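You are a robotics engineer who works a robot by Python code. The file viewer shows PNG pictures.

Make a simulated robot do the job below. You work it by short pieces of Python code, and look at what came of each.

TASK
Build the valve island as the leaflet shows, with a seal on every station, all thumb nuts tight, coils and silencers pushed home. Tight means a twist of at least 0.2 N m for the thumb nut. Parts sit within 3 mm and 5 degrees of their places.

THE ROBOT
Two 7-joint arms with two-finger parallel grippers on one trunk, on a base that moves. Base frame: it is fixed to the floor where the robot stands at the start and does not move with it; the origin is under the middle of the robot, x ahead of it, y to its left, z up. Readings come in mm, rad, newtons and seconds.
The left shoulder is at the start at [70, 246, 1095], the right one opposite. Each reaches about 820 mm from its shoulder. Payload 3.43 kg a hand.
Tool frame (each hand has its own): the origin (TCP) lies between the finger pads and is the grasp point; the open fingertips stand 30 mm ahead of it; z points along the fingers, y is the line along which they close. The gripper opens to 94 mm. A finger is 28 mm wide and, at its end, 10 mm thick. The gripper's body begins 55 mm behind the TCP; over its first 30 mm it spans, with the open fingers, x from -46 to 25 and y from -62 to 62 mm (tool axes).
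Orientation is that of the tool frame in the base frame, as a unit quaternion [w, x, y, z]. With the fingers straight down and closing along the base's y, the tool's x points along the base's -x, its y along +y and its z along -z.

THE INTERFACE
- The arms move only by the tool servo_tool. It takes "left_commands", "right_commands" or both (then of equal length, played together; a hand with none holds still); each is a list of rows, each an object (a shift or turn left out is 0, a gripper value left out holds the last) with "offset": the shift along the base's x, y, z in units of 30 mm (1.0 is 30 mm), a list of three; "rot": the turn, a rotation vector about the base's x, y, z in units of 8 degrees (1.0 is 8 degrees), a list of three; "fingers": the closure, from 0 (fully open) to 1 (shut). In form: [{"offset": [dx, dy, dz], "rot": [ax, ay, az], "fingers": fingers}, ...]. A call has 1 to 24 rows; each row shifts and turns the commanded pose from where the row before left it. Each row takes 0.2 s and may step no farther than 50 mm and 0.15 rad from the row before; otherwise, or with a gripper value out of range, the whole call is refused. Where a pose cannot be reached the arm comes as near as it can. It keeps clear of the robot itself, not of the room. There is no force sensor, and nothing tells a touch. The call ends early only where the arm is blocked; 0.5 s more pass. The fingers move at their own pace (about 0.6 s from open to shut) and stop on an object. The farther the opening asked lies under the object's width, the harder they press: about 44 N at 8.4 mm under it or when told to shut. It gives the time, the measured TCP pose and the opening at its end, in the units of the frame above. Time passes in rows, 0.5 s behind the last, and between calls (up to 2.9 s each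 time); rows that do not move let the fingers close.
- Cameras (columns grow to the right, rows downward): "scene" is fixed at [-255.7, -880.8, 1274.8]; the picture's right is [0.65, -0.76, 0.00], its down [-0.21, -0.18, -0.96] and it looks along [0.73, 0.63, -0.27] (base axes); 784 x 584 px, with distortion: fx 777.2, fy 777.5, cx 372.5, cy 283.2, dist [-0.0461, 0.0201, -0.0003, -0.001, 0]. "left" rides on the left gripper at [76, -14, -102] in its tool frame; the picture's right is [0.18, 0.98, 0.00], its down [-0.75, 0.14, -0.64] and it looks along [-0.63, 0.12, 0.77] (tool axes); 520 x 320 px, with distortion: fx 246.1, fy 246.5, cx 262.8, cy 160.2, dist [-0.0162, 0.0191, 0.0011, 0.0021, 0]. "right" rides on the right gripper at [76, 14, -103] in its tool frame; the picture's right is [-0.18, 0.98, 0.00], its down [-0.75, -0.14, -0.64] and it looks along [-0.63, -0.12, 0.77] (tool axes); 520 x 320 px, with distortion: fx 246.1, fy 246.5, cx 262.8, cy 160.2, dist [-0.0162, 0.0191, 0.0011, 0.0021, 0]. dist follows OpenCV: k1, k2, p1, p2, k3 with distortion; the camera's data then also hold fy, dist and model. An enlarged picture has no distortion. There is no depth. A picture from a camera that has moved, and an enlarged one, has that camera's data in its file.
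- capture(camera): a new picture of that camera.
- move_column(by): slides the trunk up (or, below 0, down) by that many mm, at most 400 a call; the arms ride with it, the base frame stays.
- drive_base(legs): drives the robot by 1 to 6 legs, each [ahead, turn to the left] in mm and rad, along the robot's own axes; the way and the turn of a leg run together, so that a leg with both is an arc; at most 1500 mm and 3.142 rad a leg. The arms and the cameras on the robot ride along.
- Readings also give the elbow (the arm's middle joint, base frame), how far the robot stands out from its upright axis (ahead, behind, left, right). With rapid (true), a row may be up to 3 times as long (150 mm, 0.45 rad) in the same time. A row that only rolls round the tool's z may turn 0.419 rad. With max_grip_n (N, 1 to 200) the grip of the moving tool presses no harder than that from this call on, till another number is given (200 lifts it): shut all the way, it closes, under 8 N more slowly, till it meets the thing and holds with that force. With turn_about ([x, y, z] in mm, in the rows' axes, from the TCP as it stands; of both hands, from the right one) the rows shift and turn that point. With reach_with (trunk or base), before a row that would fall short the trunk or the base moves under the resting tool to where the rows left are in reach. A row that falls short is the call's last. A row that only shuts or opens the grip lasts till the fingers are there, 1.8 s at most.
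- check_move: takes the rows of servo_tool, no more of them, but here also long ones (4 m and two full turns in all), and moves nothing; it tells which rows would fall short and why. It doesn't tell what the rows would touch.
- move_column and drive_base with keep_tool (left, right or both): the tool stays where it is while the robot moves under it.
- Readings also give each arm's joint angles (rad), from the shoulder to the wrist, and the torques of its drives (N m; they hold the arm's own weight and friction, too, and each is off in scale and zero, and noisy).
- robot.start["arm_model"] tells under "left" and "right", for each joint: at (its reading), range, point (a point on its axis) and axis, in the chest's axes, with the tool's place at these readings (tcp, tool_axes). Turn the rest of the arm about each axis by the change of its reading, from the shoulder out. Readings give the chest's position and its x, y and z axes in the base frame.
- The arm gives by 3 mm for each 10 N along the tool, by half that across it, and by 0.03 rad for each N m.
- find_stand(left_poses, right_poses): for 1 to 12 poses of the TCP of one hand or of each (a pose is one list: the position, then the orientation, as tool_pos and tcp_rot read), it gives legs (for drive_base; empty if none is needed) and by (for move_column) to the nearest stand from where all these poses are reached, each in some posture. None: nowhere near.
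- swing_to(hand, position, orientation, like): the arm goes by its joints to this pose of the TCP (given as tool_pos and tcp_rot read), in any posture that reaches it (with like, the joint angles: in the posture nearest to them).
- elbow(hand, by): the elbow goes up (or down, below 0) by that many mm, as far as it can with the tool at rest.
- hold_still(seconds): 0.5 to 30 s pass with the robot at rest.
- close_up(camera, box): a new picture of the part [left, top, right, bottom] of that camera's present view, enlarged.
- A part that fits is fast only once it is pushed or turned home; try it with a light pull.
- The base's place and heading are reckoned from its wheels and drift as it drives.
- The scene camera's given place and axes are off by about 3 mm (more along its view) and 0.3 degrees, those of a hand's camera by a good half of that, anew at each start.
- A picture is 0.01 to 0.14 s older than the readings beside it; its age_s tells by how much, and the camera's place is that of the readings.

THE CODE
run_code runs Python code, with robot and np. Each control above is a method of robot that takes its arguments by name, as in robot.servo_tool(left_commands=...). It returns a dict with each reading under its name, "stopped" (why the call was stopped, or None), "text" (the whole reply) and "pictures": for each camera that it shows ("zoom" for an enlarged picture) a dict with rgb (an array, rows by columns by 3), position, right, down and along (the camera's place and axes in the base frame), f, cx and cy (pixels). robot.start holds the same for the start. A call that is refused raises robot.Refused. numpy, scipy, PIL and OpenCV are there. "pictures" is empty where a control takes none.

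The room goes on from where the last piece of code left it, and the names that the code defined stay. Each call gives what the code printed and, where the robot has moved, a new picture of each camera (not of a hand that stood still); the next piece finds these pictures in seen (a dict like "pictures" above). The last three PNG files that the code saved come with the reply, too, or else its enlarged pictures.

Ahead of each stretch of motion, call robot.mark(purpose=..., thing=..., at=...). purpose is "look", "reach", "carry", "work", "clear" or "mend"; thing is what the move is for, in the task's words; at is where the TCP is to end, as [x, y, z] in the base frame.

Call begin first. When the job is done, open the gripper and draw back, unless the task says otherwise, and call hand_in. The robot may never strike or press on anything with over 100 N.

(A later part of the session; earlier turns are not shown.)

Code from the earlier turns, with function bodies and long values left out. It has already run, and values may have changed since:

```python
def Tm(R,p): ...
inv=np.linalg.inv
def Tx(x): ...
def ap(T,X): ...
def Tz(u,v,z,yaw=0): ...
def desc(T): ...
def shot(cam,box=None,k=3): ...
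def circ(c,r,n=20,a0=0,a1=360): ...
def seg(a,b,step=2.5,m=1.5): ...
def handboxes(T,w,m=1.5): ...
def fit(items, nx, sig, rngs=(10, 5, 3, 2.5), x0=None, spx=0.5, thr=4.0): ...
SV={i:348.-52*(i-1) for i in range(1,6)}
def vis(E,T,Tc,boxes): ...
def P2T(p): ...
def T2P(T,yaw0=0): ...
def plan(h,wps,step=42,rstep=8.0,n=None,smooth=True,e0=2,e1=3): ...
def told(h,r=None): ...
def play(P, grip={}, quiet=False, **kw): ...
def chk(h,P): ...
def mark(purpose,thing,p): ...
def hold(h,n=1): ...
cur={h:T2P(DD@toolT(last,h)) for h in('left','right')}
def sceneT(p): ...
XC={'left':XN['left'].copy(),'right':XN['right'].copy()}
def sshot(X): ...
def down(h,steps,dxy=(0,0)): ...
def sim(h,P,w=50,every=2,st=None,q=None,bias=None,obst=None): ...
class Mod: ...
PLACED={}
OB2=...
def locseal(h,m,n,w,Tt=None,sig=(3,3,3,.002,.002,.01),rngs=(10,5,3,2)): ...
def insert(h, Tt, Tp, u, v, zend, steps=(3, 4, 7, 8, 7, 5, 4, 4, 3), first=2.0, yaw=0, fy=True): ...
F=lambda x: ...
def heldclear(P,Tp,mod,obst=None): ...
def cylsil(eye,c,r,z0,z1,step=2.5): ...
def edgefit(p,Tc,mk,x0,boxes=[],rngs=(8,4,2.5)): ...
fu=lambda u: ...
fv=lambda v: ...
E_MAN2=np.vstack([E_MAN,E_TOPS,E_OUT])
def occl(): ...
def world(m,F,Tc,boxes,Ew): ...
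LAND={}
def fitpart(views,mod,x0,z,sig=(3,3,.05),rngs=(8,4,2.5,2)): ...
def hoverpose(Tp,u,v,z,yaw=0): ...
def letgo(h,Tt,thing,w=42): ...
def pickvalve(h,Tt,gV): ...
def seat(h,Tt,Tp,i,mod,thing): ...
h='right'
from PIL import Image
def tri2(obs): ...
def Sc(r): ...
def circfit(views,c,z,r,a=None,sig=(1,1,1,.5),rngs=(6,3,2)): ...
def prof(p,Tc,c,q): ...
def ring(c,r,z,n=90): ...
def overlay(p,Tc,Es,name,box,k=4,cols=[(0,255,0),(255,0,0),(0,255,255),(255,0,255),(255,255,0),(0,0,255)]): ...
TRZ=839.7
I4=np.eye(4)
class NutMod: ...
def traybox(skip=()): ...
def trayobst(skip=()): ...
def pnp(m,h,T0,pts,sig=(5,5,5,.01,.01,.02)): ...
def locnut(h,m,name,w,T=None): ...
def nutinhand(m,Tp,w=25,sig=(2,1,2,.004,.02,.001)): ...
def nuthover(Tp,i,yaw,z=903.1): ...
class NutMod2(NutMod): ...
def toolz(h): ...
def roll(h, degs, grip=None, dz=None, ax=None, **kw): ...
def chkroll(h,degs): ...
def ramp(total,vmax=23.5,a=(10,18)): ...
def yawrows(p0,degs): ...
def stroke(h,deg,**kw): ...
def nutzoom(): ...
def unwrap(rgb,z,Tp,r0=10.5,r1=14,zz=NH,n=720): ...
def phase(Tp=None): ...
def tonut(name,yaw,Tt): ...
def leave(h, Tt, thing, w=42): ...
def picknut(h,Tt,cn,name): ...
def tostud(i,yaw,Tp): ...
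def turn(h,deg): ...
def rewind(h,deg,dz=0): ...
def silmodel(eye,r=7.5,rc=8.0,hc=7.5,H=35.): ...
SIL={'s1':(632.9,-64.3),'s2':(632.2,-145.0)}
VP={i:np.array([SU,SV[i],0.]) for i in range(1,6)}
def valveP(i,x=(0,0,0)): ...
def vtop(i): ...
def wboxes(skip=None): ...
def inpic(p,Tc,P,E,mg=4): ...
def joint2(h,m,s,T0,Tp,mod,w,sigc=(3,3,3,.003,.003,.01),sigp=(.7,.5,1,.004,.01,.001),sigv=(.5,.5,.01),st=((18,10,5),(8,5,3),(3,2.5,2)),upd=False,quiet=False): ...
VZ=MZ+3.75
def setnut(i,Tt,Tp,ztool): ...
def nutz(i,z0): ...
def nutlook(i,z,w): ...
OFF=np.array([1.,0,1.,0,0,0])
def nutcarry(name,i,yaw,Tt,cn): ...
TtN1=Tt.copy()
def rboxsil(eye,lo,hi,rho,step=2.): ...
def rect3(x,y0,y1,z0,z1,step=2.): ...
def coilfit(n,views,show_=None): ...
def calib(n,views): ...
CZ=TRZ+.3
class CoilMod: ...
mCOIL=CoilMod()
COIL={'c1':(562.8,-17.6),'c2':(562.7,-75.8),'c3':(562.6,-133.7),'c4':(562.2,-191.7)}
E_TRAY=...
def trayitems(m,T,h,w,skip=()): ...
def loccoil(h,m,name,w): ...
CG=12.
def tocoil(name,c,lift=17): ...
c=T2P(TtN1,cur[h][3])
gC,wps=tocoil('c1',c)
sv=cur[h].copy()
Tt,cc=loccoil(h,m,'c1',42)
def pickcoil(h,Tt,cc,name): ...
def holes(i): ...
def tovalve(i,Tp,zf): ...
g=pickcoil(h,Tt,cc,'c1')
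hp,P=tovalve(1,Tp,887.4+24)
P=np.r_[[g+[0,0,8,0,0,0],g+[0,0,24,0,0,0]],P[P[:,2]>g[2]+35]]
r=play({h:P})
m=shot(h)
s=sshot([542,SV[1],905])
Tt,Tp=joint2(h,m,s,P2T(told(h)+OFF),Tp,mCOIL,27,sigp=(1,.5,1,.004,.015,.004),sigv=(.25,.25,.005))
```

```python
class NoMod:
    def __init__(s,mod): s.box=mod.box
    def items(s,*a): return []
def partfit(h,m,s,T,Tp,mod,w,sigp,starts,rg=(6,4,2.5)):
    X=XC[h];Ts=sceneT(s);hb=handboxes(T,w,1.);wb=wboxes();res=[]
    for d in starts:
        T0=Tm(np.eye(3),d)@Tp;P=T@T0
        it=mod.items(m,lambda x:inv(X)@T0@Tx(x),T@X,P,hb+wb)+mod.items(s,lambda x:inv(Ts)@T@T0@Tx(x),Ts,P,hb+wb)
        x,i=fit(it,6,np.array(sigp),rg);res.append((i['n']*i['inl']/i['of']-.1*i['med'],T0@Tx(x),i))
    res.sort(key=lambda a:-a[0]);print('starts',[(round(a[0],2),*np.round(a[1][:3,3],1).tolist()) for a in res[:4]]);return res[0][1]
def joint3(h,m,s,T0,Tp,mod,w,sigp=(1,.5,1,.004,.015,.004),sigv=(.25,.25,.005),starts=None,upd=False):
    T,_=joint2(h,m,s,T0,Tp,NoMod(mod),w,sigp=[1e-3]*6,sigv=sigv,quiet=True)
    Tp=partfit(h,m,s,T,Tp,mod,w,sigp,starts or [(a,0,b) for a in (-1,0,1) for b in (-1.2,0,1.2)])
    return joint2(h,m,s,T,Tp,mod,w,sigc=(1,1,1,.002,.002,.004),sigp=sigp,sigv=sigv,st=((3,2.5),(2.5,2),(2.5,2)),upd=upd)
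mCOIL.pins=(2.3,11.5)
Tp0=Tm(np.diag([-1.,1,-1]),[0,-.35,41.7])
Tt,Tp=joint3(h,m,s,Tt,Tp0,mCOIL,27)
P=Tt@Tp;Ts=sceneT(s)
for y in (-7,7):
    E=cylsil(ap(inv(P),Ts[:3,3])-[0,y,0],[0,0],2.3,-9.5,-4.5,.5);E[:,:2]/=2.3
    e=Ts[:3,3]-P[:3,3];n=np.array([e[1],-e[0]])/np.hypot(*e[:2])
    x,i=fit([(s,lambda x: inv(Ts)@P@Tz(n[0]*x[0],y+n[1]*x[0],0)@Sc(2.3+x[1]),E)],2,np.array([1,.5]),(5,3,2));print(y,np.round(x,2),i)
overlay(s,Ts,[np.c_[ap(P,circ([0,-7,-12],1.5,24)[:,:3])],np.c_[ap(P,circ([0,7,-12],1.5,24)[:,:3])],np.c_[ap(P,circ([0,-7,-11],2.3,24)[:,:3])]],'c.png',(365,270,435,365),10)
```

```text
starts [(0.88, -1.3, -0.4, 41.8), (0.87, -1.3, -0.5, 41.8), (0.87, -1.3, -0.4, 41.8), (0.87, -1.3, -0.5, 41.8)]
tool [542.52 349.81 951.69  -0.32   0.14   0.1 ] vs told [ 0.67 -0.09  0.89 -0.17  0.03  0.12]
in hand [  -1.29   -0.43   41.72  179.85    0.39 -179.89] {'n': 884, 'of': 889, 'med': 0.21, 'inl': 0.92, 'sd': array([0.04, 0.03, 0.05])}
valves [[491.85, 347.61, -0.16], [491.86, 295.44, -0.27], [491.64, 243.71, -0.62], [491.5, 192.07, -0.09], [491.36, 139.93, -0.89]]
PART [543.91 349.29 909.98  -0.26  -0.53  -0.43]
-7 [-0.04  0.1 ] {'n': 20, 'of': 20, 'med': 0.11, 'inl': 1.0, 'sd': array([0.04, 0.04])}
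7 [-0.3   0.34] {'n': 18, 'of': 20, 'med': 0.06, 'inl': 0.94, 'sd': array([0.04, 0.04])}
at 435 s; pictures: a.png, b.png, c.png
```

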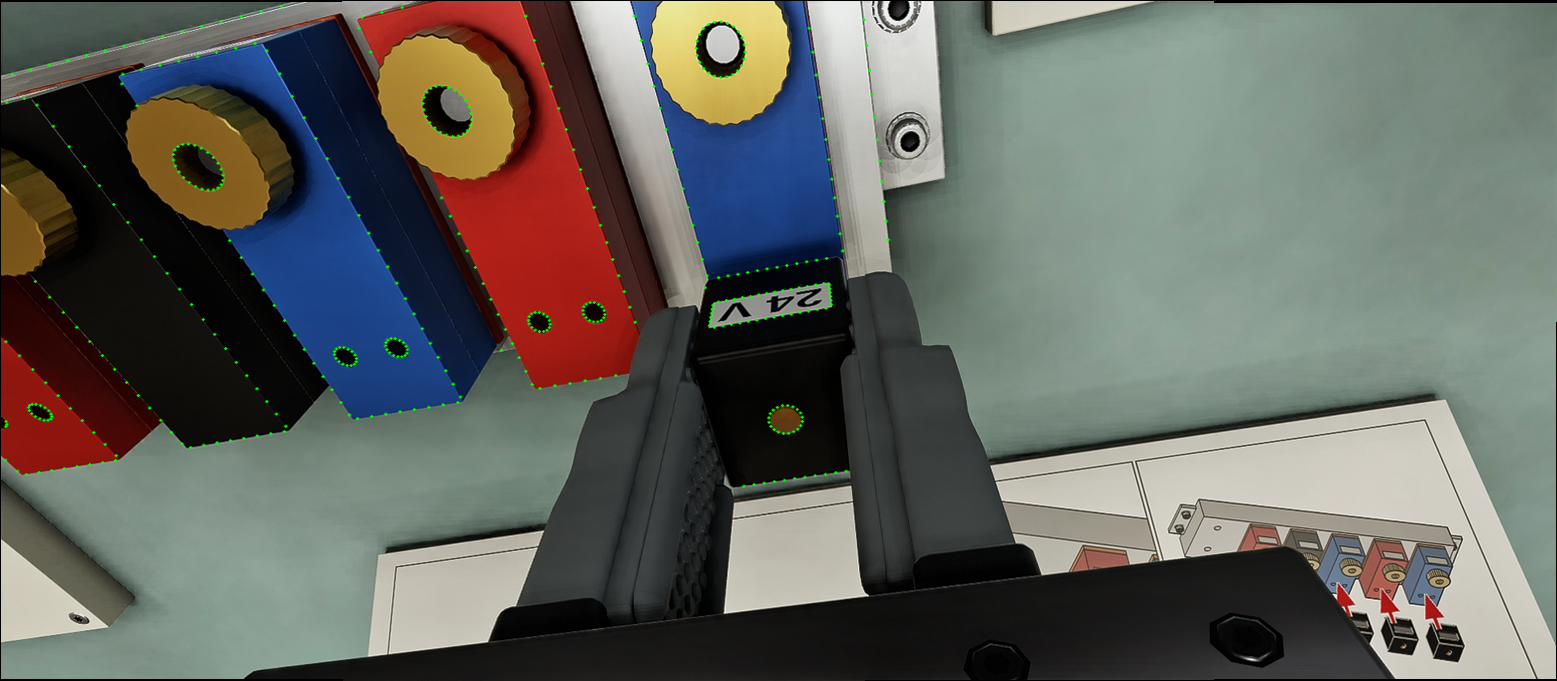

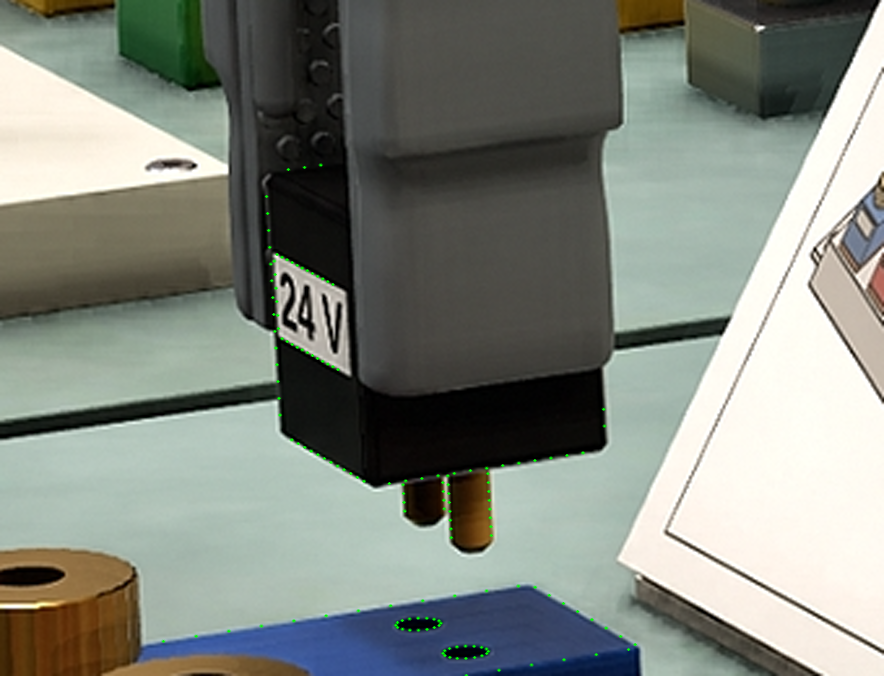

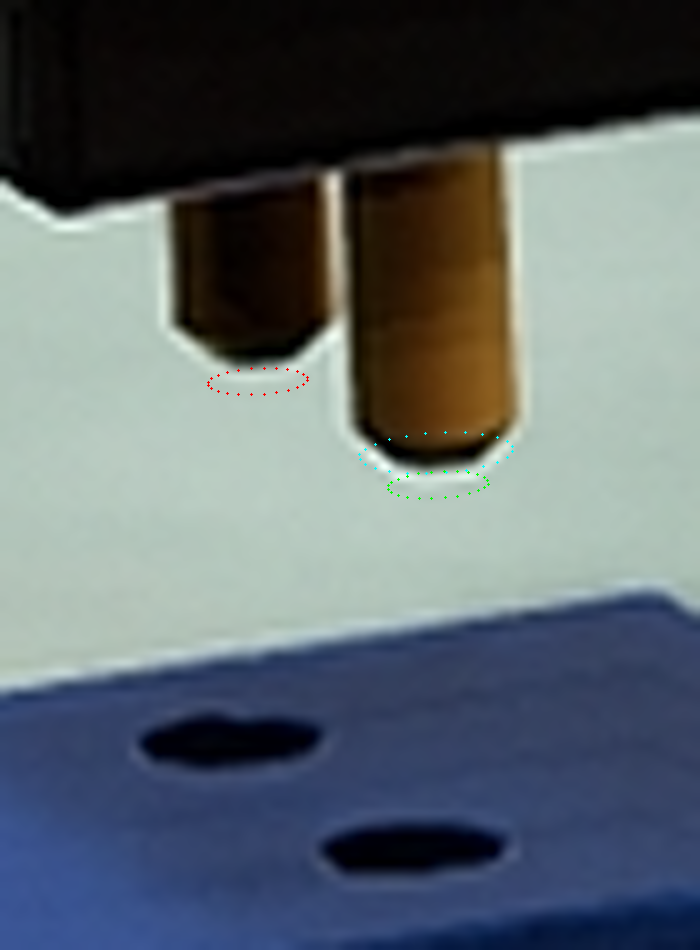

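```python
mCOIL.pins=(2.45,11.)
VP[1]=np.array([491.85,347.61,-.16]);VP[2]=np.array([491.86,295.44,-.27]);VP[3]=np.array([491.64,243.71,-.62])
VT=VZ+30
def plug(h,Tt,Tp,t,zend,L,steps,yaw=None):
    # bring the pin tips (L below the foot) over t, then straight down till the foot is at zend
    cur[h]=T2P(Tt,cur[h][3]);P0=Tt@Tp;tip=ap(P0,[0,0,-L]);gap=tip[2]-t[2];first=float(np.clip(gap-4.,.5,5))
    dy=0 if yaw is None else (yaw-desc(P0)[5]+180)%360-180;dy=dy if abs(dy)>.8 else 0
    t1=T2P(Tz(t[0],t[1],-first,dy)@Tz(-tip[0],-tip[1],0)@Tt,cur[h][3]);st=np.array(steps,float);st*=(P0[2,3]-first-zend)/st.sum()
    r=play({h:np.array([t1]+[t1-[0,0,z,0,0,0] for z in np.cumsum(st)])});print(r[h+'_joint torques']);return r
t=holes(1);print(t)
r=plug(h,Tt,Tp,t,892,11,(3,3,2.5,2.5,2),t[3])
m=shot(h);s=sshot([542,SV[1],900])
Tt,Tp=joint3(h,m,s,P2T(told(h)+[.7,-.1,.9,0,0,0]),Tp,mCOIL,27)
```

```text
[541.85 347.47 887.35  -0.16]
right t 436.5 cmd [540.35 348.04 933.71  -0.32   0.14   0.1 ] | read-cmd [-1.23 -1.18  3.19  0.17 -0.14 -0.1 ] w 26.9 q [2.072, -0.182, 1.171, 1.391, -0.539, -1.464, 1.745] elb [ 436.   43. 1223.]
[13.62, 4.86, 6.47, -5.25, -0.29, 0.16, 0.01]
starts [(0.81, -1.3, -0.5, 41.7), (0.81, -1.3, -0.5, 41.7), (0.8, -1.3, -0.5, 41.7), (0.79, -1.3, -0.5, 41.7)]
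tool [540.19 347.83 937.26  -0.3   -0.06   0.12] vs told [ 1.07  0.97  0.36 -0.14 -0.06  0.12]
in hand [  -1.23   -0.49   41.63  179.68    0.38 -179.65] {'n': 847, 'of': 873, 'med': 0.19, 'inl': 0.91, 'sd': array([0.03, 0.02, 0.05])}
valves [[491.54, 347.62, -0.08], [491.84, 295.44, -0.26], [491.57, 243.69, -0.58], [491.41, 192.01, 0.03], [491.34, 139.86, -0.83]]
PART [541.37 347.25 895.63  -0.45  -0.32  -0.65]
at 436 s; pictures: scene, right, a.png, b.png
```

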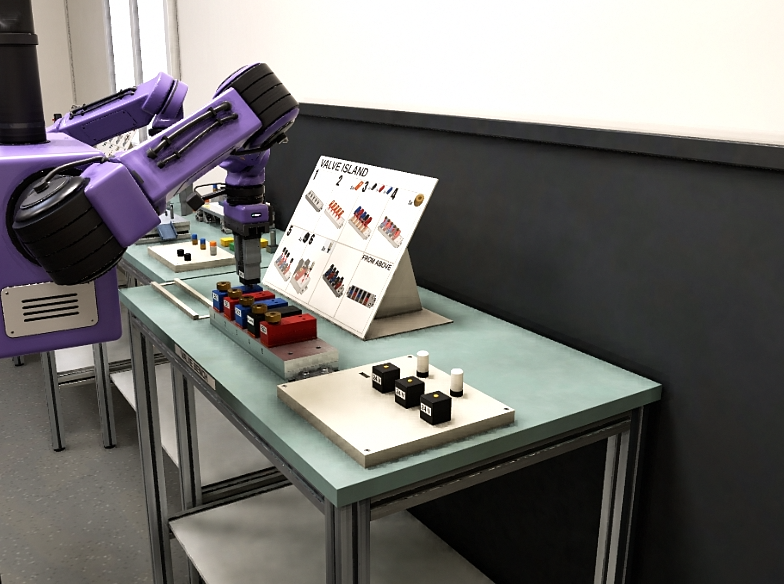

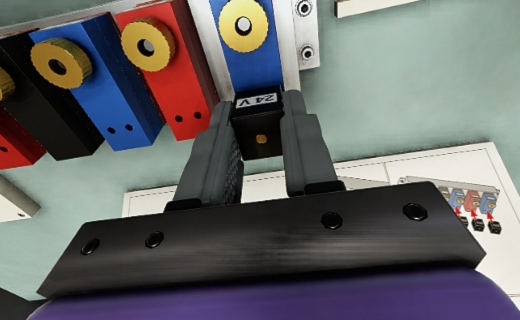

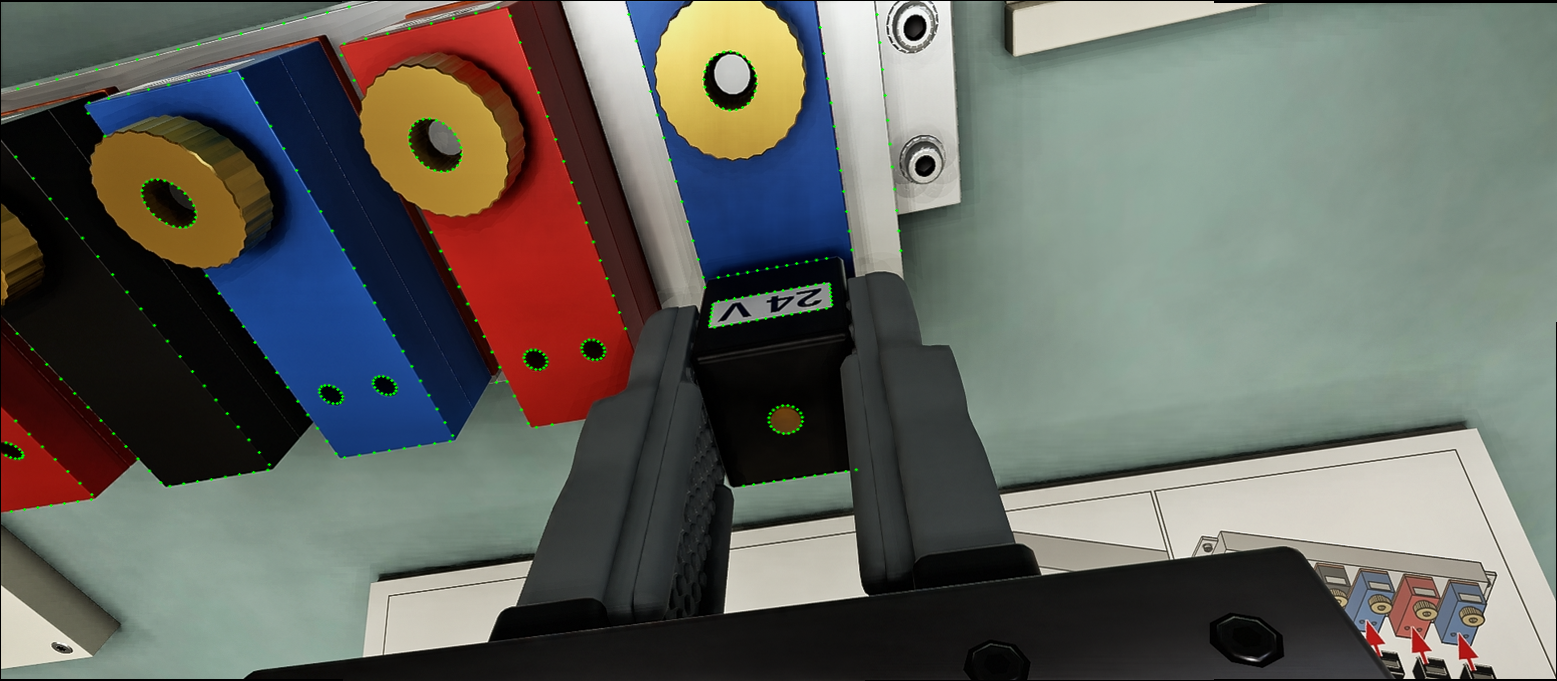

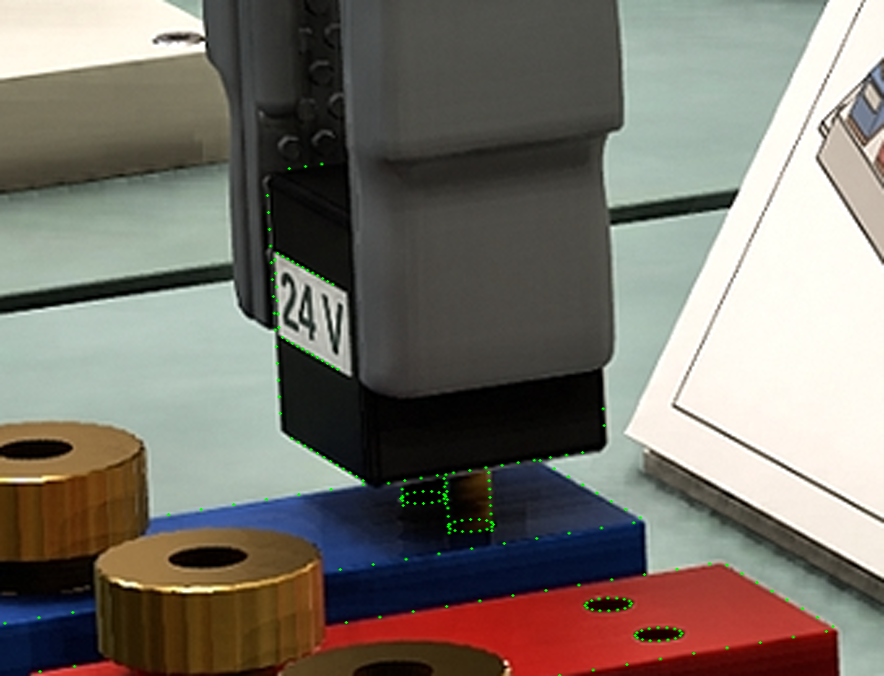

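```python
mark('work','coil',cur[h]-[0,0,4.6,0,0,0])
r=play({h:down(h,[2,2,2,1.6])});print(r[h+'_joint torques'])
m=shot(h);s=sshot([542,SV[1],900])
Tt,Tp=joint3(h,m,s,P2T(told(h)+[1,.9,.4,0,0,0]),Tp,mCOIL,27)
```

```text
right t 437.7 cmd [540.35 348.04 926.11  -0.32   0.14   0.1 ] | read-cmd [-0.95 -1.09  4.99  0.28  0.43 -0.19] w 26.9 q [2.068, -0.185, 1.162, 1.395, -0.553, -1.445, 1.742] elb [ 437.   44. 1219.]
[10.87, 3.25, 4.26, -2.44, 0.1, 0.44, 0.05]
starts [(0.82, -1.4, -0.5, 41.7), (0.82, -1.4, -0.5, 41.7), (0.8, -1.4, -0.5, 41.7), (0.8, -1.4, -0.5, 41.7)]
tool [539.88 347.76 932.87  -0.22   0.27   0.01] vs told [ 0.47  0.81  1.77 -0.18 -0.29  0.09]
in hand [  -1.36   -0.51   41.66  179.65    0.6  -179.64] {'n': 775, 'of': 822, 'med': 0.21, 'inl': 0.95, 'sd': array([0.02, 0.02, 0.05])}
valves [[491.56, 347.61, -0.11], [491.83, 295.43, -0.25], [491.62, 243.7, -0.6], [491.43, 191.99, 0.03], [491.31, 139.85, -0.8]]
PART [541.43 347.23 891.22  -0.35  -0.87  -0.58]
at 438 s; pictures: scene, right, a.png, b.png
```

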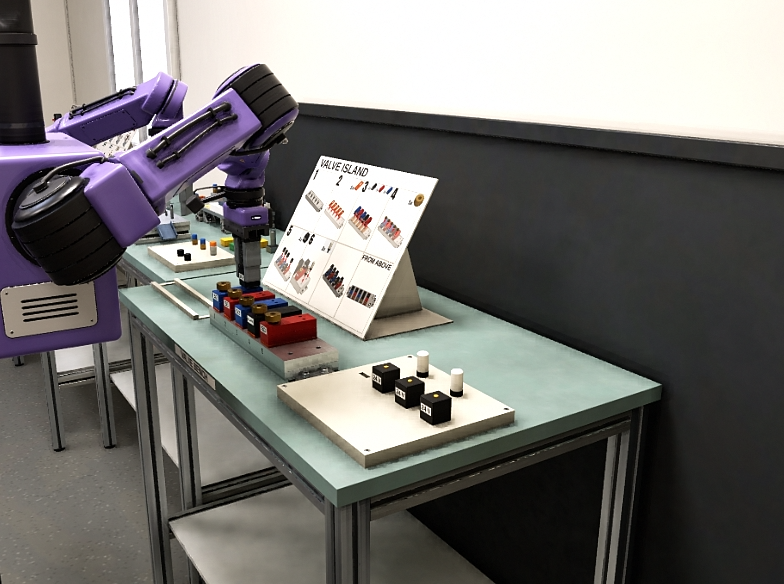

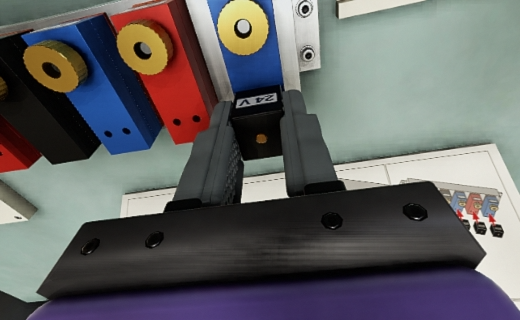

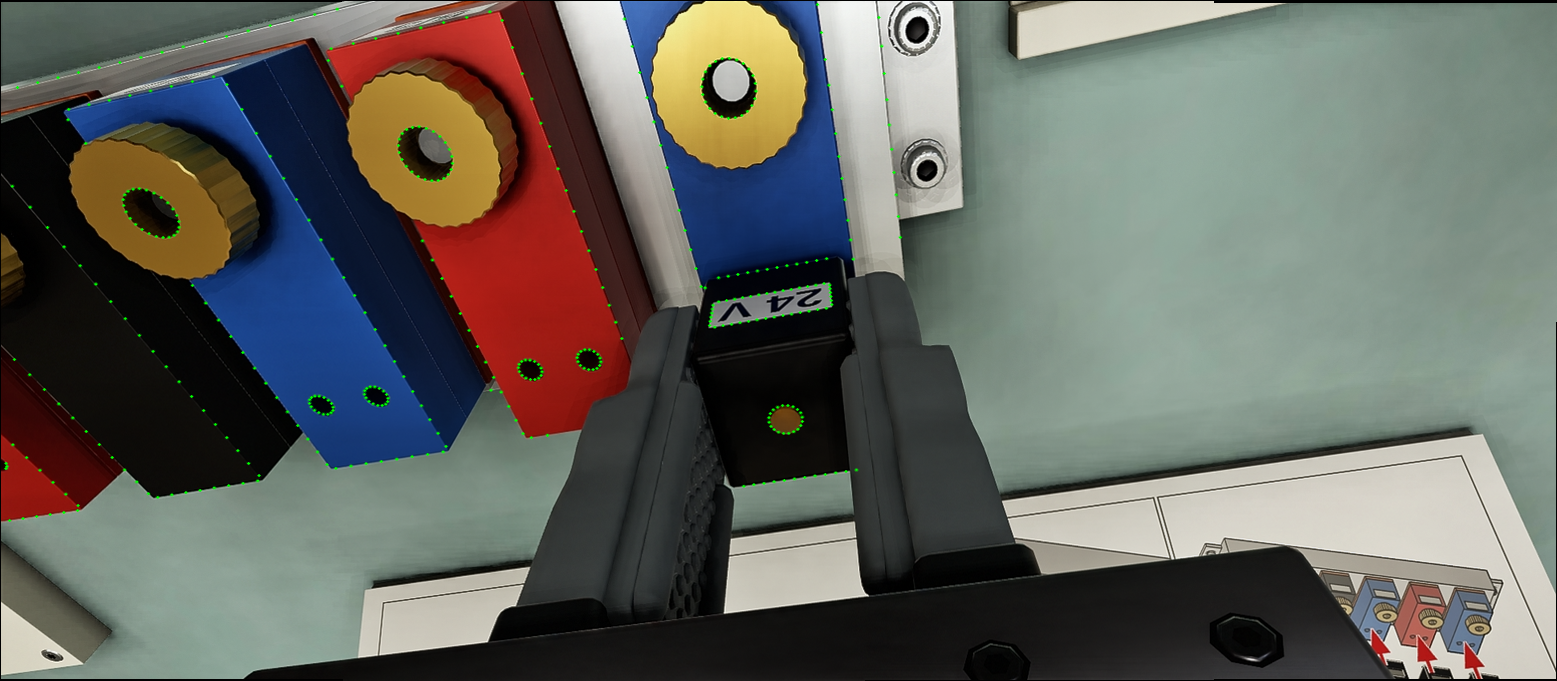

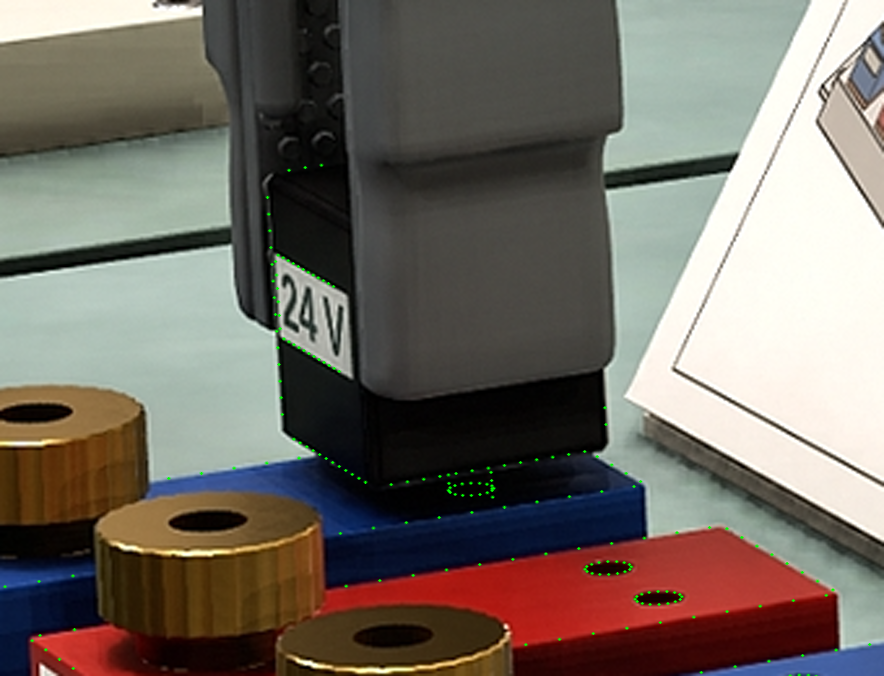

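```python
r=play({h:down(h,[2,2,2,2])});print(r[h+'_joint torques'])
m=shot(h);s=sshot([542,SV[1],900])
Tt,Tp=joint3(h,m,s,P2T(told(h)+[.6,.8,1.7,0,0,0]),Tp,mCOIL,27)
```

```text
right t 439.0 cmd [540.35 348.04 918.11  -0.32   0.14   0.1 ] | read-cmd [-1.56 -0.13  9.99  0.28  0.3  -0.29] w 26.9 q [2.054, -0.182, 1.169, 1.393, -0.565, -1.452, 1.749] elb [ 437.   41. 1214.]
[7.33, 1.8, 2.05, -1.45, -0.06, 0.31, 0.1]
starts [(0.83, -1.3, -0.5, 41.7), (0.83, -1.3, -0.5, 41.7), (0.83, -1.3, -0.5, 41.7), (0.83, -1.3, -0.5, 41.7)]
tool [539.95 347.74 929.19  -0.21   0.23  -0.09] vs told [ 1.15 -0.17  1.09 -0.16 -0.2   0.09]
in hand [  -1.23   -0.57   41.58  179.42    0.46 -179.61] {'n': 768, 'of': 787, 'med': 0.18, 'inl': 0.95, 'sd': array([0.02, 0.02, 0.05])}
valves [[491.58, 347.6, -0.14], [491.85, 295.45, -0.26], [491.61, 243.7, -0.61], [491.42, 191.99, 0.02], [491.34, 139.86, -0.79]]
PART [541.34 347.24 887.61  -0.48  -0.69  -0.6 ]
at 439 s; pictures: scene, right, a.png, b.png
```

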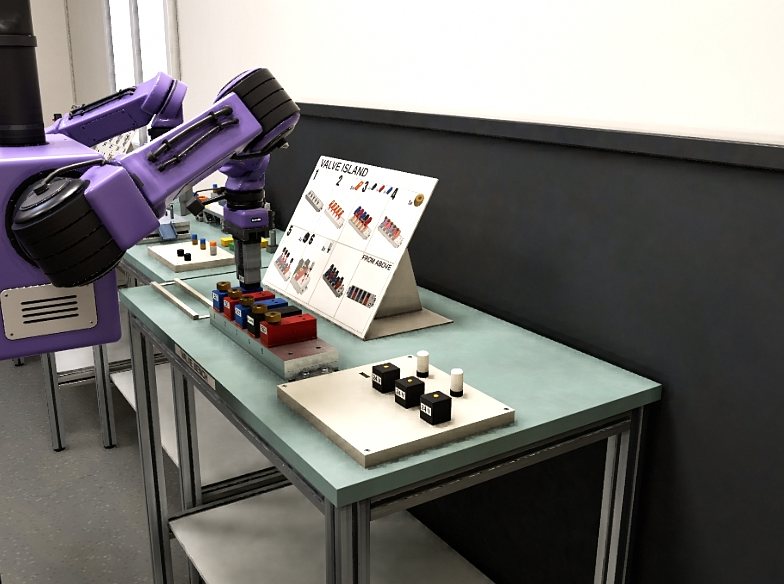

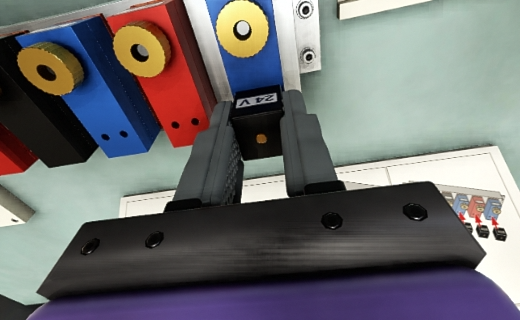

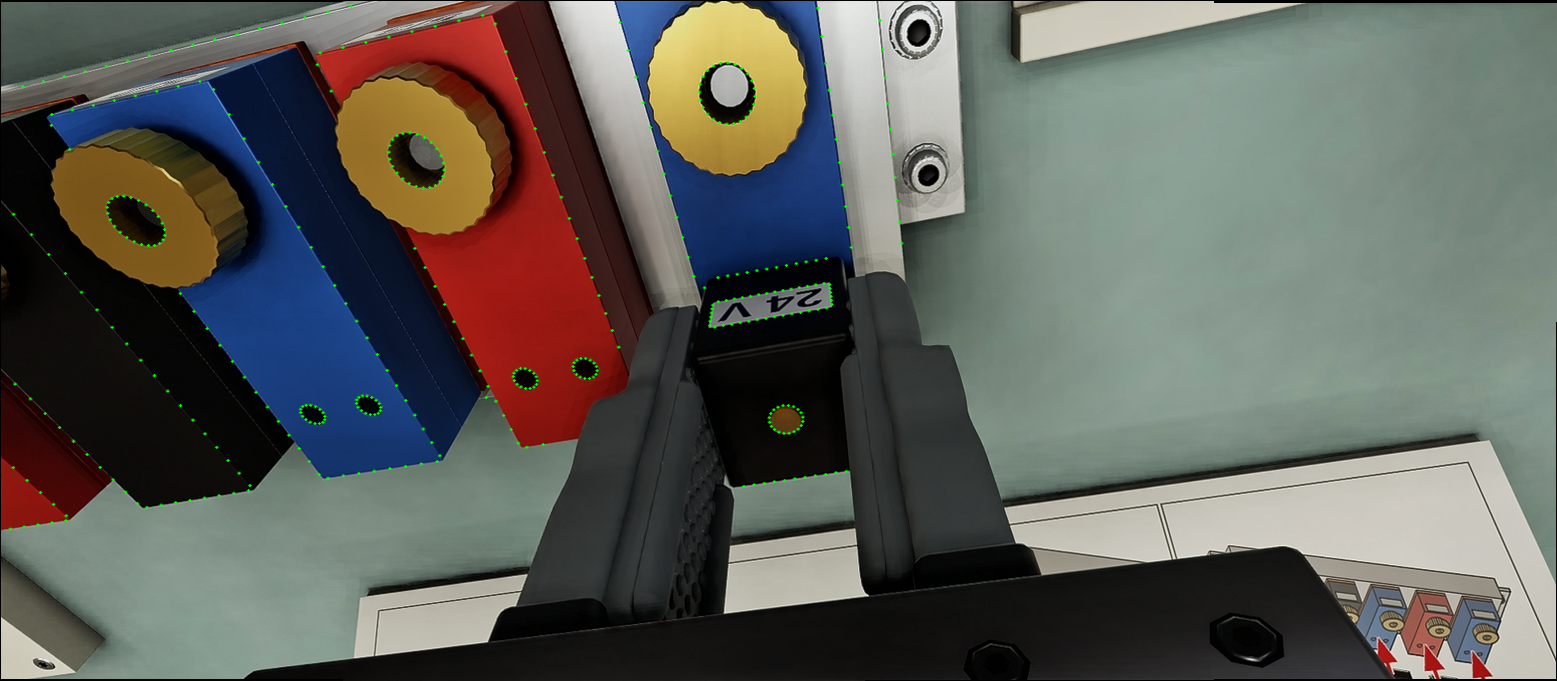

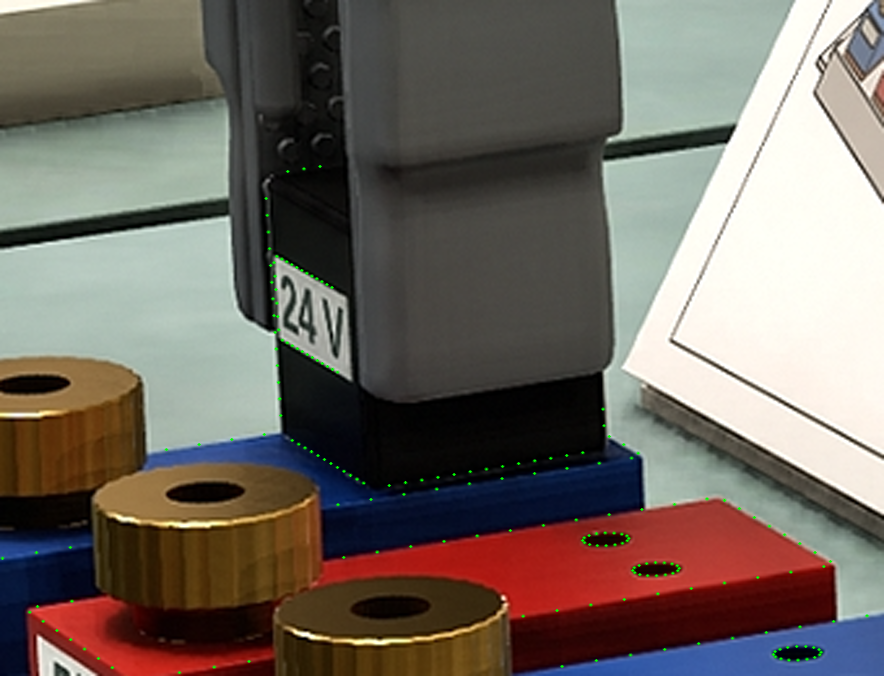

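```python
r=play({h:down(h,[1.5,1.5])});print(r[h+'_joint torques'])
m=shot(h);s=sshot([542,SV[1],900])
Tt,Tp=joint3(h,m,s,Tt,Tp,mCOIL,27)
```

```text
right t 439.6 cmd [540.35 348.04 915.11  -0.32   0.14   0.1 ] | read-cmd [-1.56 -0.13 12.99  0.28  0.3  -0.29] w 26.9 q [2.054, -0.182, 1.169, 1.391, -0.567, -1.452, 1.747] elb [ 437.   41. 1214.]
[5.2, -0.74, 0.42, -0.25, 0.07, 0.55, 0.03]
starts [(0.83, -1.2, -0.6, 41.7), (0.82, -1.3, -0.6, 41.7), (0.82, -1.3, -0.6, 41.7), (0.82, -1.3, -0.5, 41.7)]
tool [539.9  347.7  929.15  -0.22   0.29  -0.14] vs told [ 1.11 -0.21  1.05 -0.17 -0.15  0.04]
in hand [  -1.23   -0.59   41.59  179.39    0.43 -179.57] {'n': 768, 'of': 788, 'med': 0.18, 'inl': 0.96, 'sd': array([0.02, 0.02, 0.05])}
valves [[491.57, 347.59, -0.14], [491.85, 295.44, -0.25], [491.6, 243.7, -0.6], [491.41, 192.01, 0.01], [491.33, 139.86, -0.79]]
PART [541.34 347.21 887.57  -0.47  -0.72  -0.65]
at 440 s; pictures: scene, a.png, b.png
```

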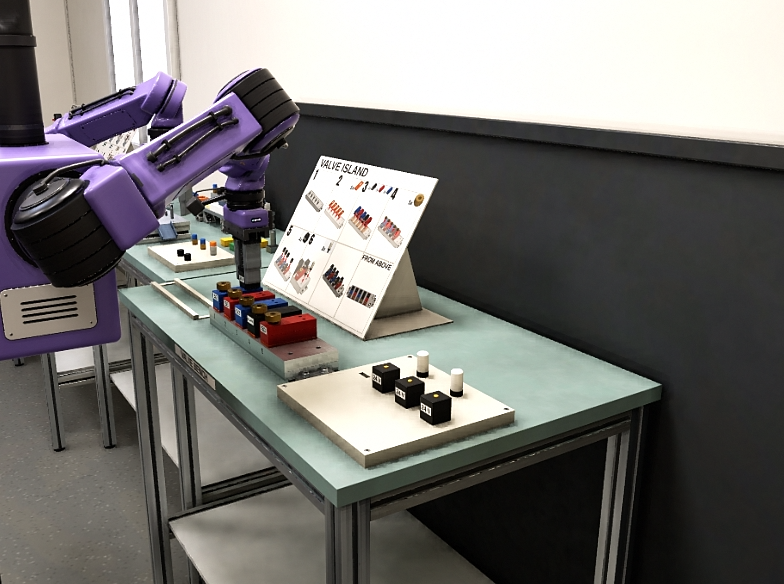

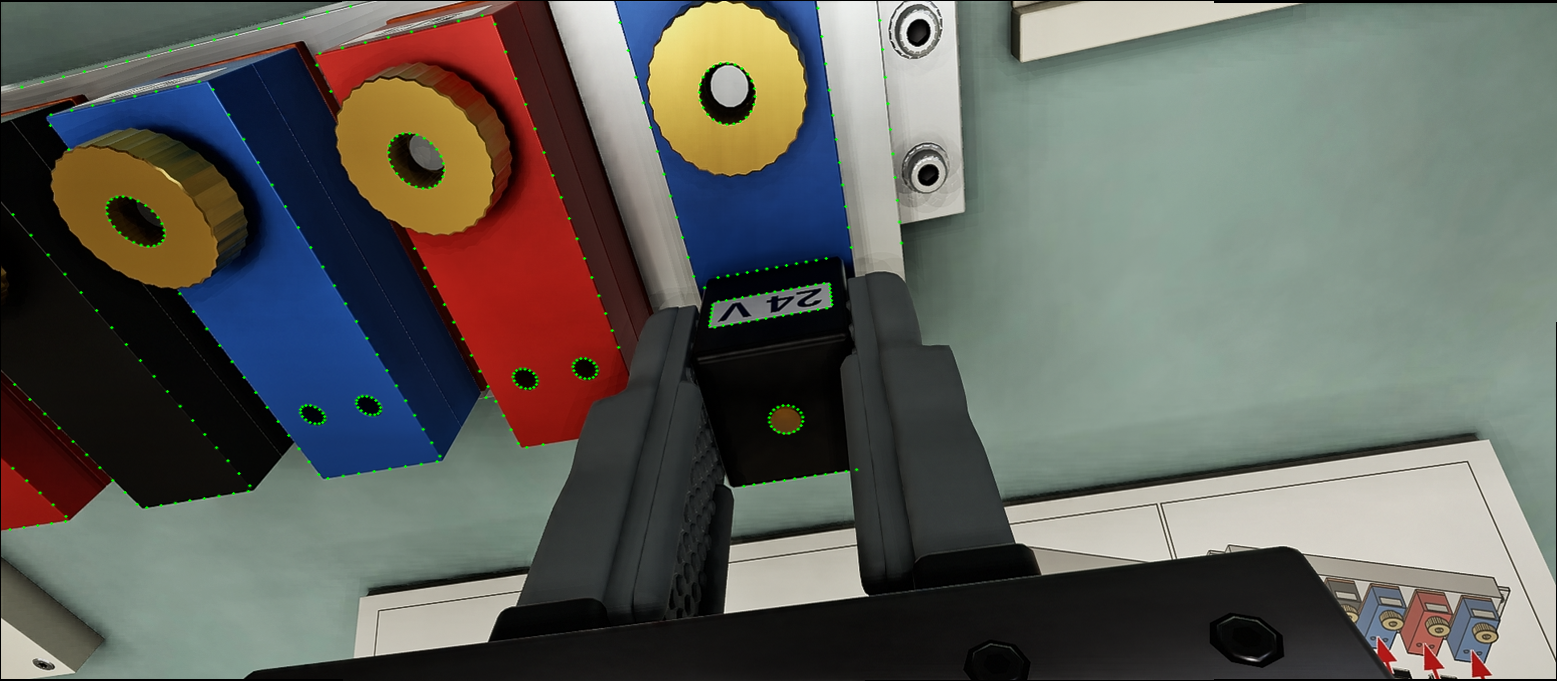

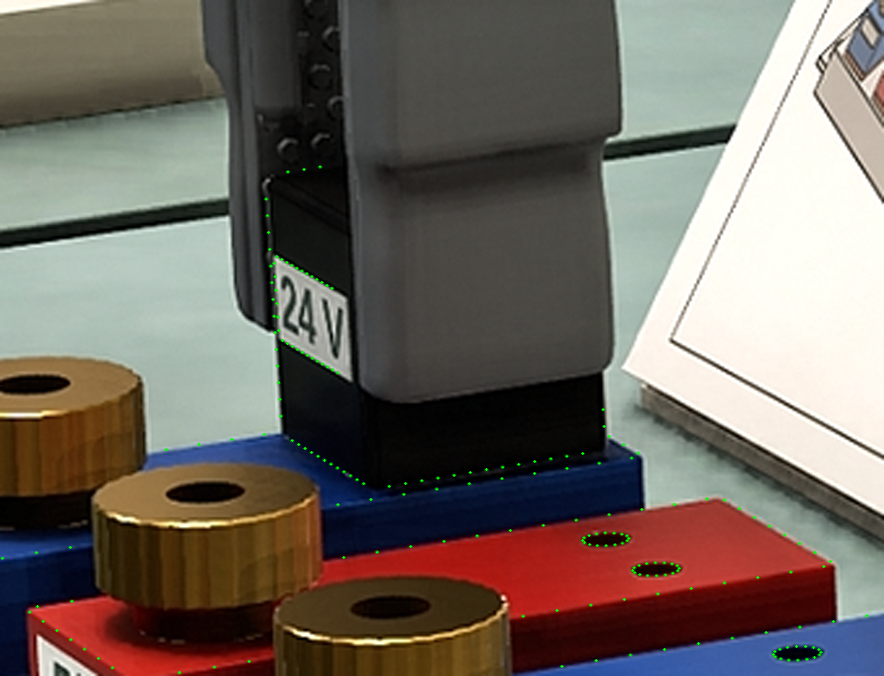

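```python
def unload(h,Tt,thing,w,up=45):
    zt=Tt[2,3];p=cur[h].copy();dz=zt-p[2]-.7;mark('clear',thing,np.r_[p[:2],zt+up,p[3:]])
    P=np.array([p+[0,0,dz*.6,0,0,0],p+[0,0,dz,0,0,0],p+[0,0,dz,0,0,0],p+[0,0,dz,0,0,0]])
    r=play({h:P},grip={h:{3:w}});c=T2P(Tt,p[3]);c[2]=cur[h][2];cur[h]=c.copy();return c
def placedcoil(i,Tt,Tp):
    d=desc(Tt@Tp);P=Tz(d[0],d[1],887.6,d[5]);PLACED['c%d'%i]=(mCOIL,P);OB2['coil%d'%i]=(P,(-15,-14,0),(15,14,33))
    LAND['c%d'%i]=(P,circ([d[0],d[1],887.6+32.7],3,16))
placedcoil(1,Tt,Tp)
c=unload(h,Tt,'coil',40)
def tocoil(name,c,lift=27):
    gC=np.r_[COIL[name],CZ+CG+30,0,0,0];d=gC[:2]-c[:2];d/=np.linalg.norm(d)
    wps=[c+[0,0,lift-8,0,0,0],c+[*(d*6),lift+8,0,0,0],np.r_[(c[:2]+gC[:2])/2,962,0,0,0],gC+[*(-d*12),52,0,0,0],gC+[0,0,27,0,0,0]]
    return gC,wps
gC,wps=tocoil('c2',c);P=plan(h,wps);print(np.round(P[:4],1));sim(h,np.r_[P,[gC]],40,every=1,obst=trayobst(['c2']));chk(h,P)
```

```text
right t 440.6 cmd [540.35 348.04 928.45  -0.32   0.14   0.1 ] | read-cmd [-1.3   0.06 -0.35  0.28 -0.17 -0.33] w 39.9 q [2.061, -0.182, 1.168, 1.395, -0.555, -1.452, 1.744] elb [ 438.   41. 1214.]
[[539.9 347.6 949.1  -0.2   0.3  -0.1]
 [541.6 316.6 963.4  -0.2   0.3  -0.1]
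 [543.8 275.5 963.2  -0.1   0.2  -0.1]
 [546.  234.3 962.9  -0.1   0.1  -0.1]]
0 [540. 348. 949.  -0.   0.  -0.] [ 2.09 -0.17  1.19  1.39 -0.52 -1.5   1.75] 0.0 elb [ 433.   40. 1224.] [(5.4, 'fingers', 'coil1'), (26.3, 'fingers', 'studs'), (30.9, 'fingers', 'valves')]
1 [542. 317. 963.  -0.   0.  -0.] [ 2.13 -0.06  1.19  1.49 -0.51 -1.5   1.74] 0.0 elb [ 432.   10. 1237.] [(12.8, 'fingers', 'coil1'), (37.8, 'fingers', 'studs')]
2 [544. 275. 963.  -0.   0.  -0.] [ 2.16  0.06  1.17  1.62 -0.54 -1.47  1.72] 0.0 elb [ 430.  -27. 1245.] [(30.4, 'fingers', 'coil1'), (39.0, 'fingers', 'studs')]
3 [546. 234. 963.  -0.   0.  -0.] [ 2.18  0.19  1.13  1.73 -0.57 -1.46  1.68] 0.0 elb [ 424.  -63. 1250.] []
4 [548. 193. 963.  -0.   0.  -0.] [ 2.21  0.31  1.09  1.82 -0.59 -1.45  1.63] 0.0 elb [ 414.  -98. 1252.] []
5 [550. 152. 962.  -0.   0.  -0.] [ 2.24  0.43  1.05  1.9  -0.62 -1.45  1.58] 0.0 elb [ 401. -132. 1252.] []
6 [553. 111. 961.   0.   0.   0.] [ 2.27  0.55  0.99  1.95 -0.64 -1.46  1.52] 0.0 elb [ 385. -163. 1249.] []
7 [555.  70. 959.   0.   0.   0.] [ 2.3   0.66  0.94  2.   -0.67 -1.48  1.46] 0.0 elb [ 367. -192. 1243.] []
8 [557.  29. 956.   0.   0.   0.] [ 2.33  0.77  0.88  2.02 -0.69 -1.51  1.39] 0.0 elb [ 348. -219. 1233.] []
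9 [559. -12. 950.   0.   0.   0.] [ 2.36  0.88  0.82  2.03 -0.73 -1.54  1.32] 0.0 elb [ 328. -241. 1221.] []
10 [561. -52. 939.   0.   0.   0.] [ 2.38  0.98  0.76  2.02 -0.77 -1.56  1.24] 0.0 elb [ 310. -261. 1206.] []
11 [562. -71. 922.   0.   0.   0.] [ 2.36  1.03  0.72  2.02 -0.83 -1.54  1.19] 0.0 elb [ 304. -269. 1195.] [(26.7, 'fingers', 'c3')]
12 [563. -76. 909.   0.   0.   0.] [ 2.33  1.04  0.71  2.02 -0.87 -1.51  1.17] 0.0 elb [ 305. -270. 1190.] [(15.3, 'fingers', 'c3'), (39.0, 'fingers', 'tray')]
13 [563. -76. 882.   0.   0.   0.] [ 2.27  1.03  0.7   2.01 -0.94 -1.44  1.16] 0.0 elb [ 312. -270. 1183.] [(12.0, 'fingers', 'tray'), (12.9, 'fingers', 'c3')]
right 13 every row is in reach
at 441 s; pictures: scene, right
```

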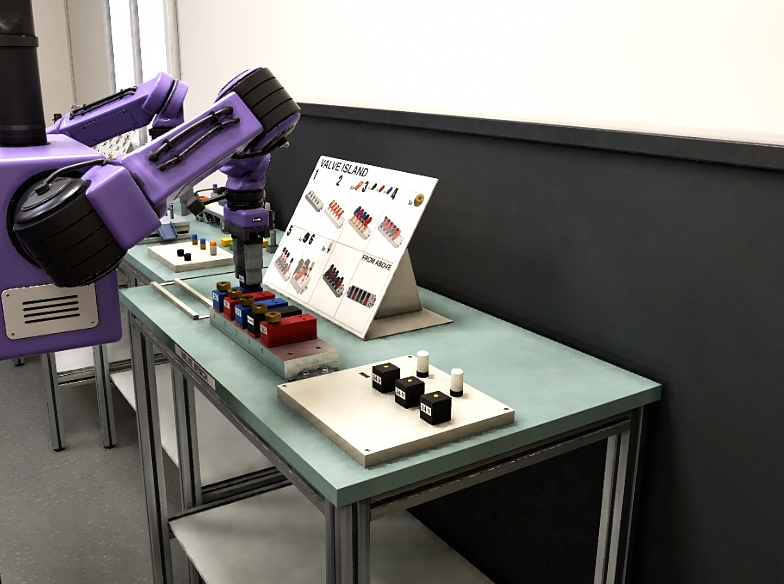

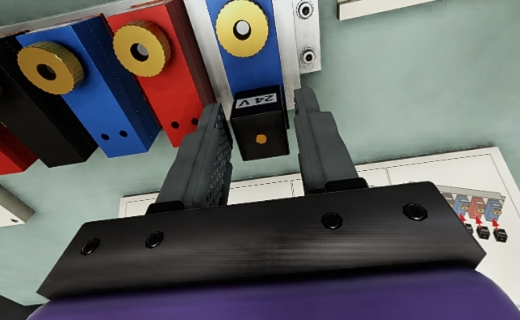

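```python
def tocoil(name,c):
    gC=np.r_[COIL[name],CZ+CG+30,0,0,0];d=gC[:2]-c[:2];d/=np.linalg.norm(d)
    p1=c+[0,0,17,0,0,0];p2=c+[*(d*2),36,0,0,0];sv=cur[h].copy();cur[h]=p2.copy()
    P=plan(h,[p2+[*(d*20),4,0,0,0],np.r_[(c[:2]+gC[:2])/2,964,0,0,0],gC+[*(-d*12),52,0,0,0],gC+[0,0,27,0,0,0]]);cur[h]=sv
    return gC,np.r_[[p1,p2],P]
gC,P=tocoil('c2',c);print(np.round(P[:4],1),len(P))
mark('reach','coil',gC)
r=play({h:P},grip={h:{3:43}})
m=shot(h);Tt,cc=loccoil(h,m,'c2',43)
```

```text
[[539.9 347.7 945.5  -0.2   0.3  -0.1]
 [540.  345.7 964.5  -0.2   0.3  -0.1]
 [541.  327.  968.4  -0.2   0.3  -0.1]
 [543.1 288.6 968.2  -0.2   0.3  -0.1]] 15
right t 444.8 cmd [562.7 -75.8 909.    0.    0.    0. ] | read-cmd [-1.05  0.01  2.   -0.04  0.08 -0.24] w 42.8 q [2.22, 1.1, 0.853, 2.025, -0.897, -1.595, 1.232] elb [ 305. -281. 1171.]
tool [560.66 -75.85 911.93  -0.37   0.3   -0.21] d [-2.04 -0.05  2.93 -0.37  0.3  -0.21] {'n': 395, 'of': 426, 'med': 0.35, 'inl': 0.93, 'sd': array([0.05, 0.03, 0.03, 0.  , 0.  , 0.  ])}
coil [562.73 -75.75  -0.47] {'n': 138, 'of': 138, 'med': 0.35, 'inl': 0.91, 'sd': array([0.02, 0.02, 0.  ])}
at 445 s; pictures: scene, right, a.png
```

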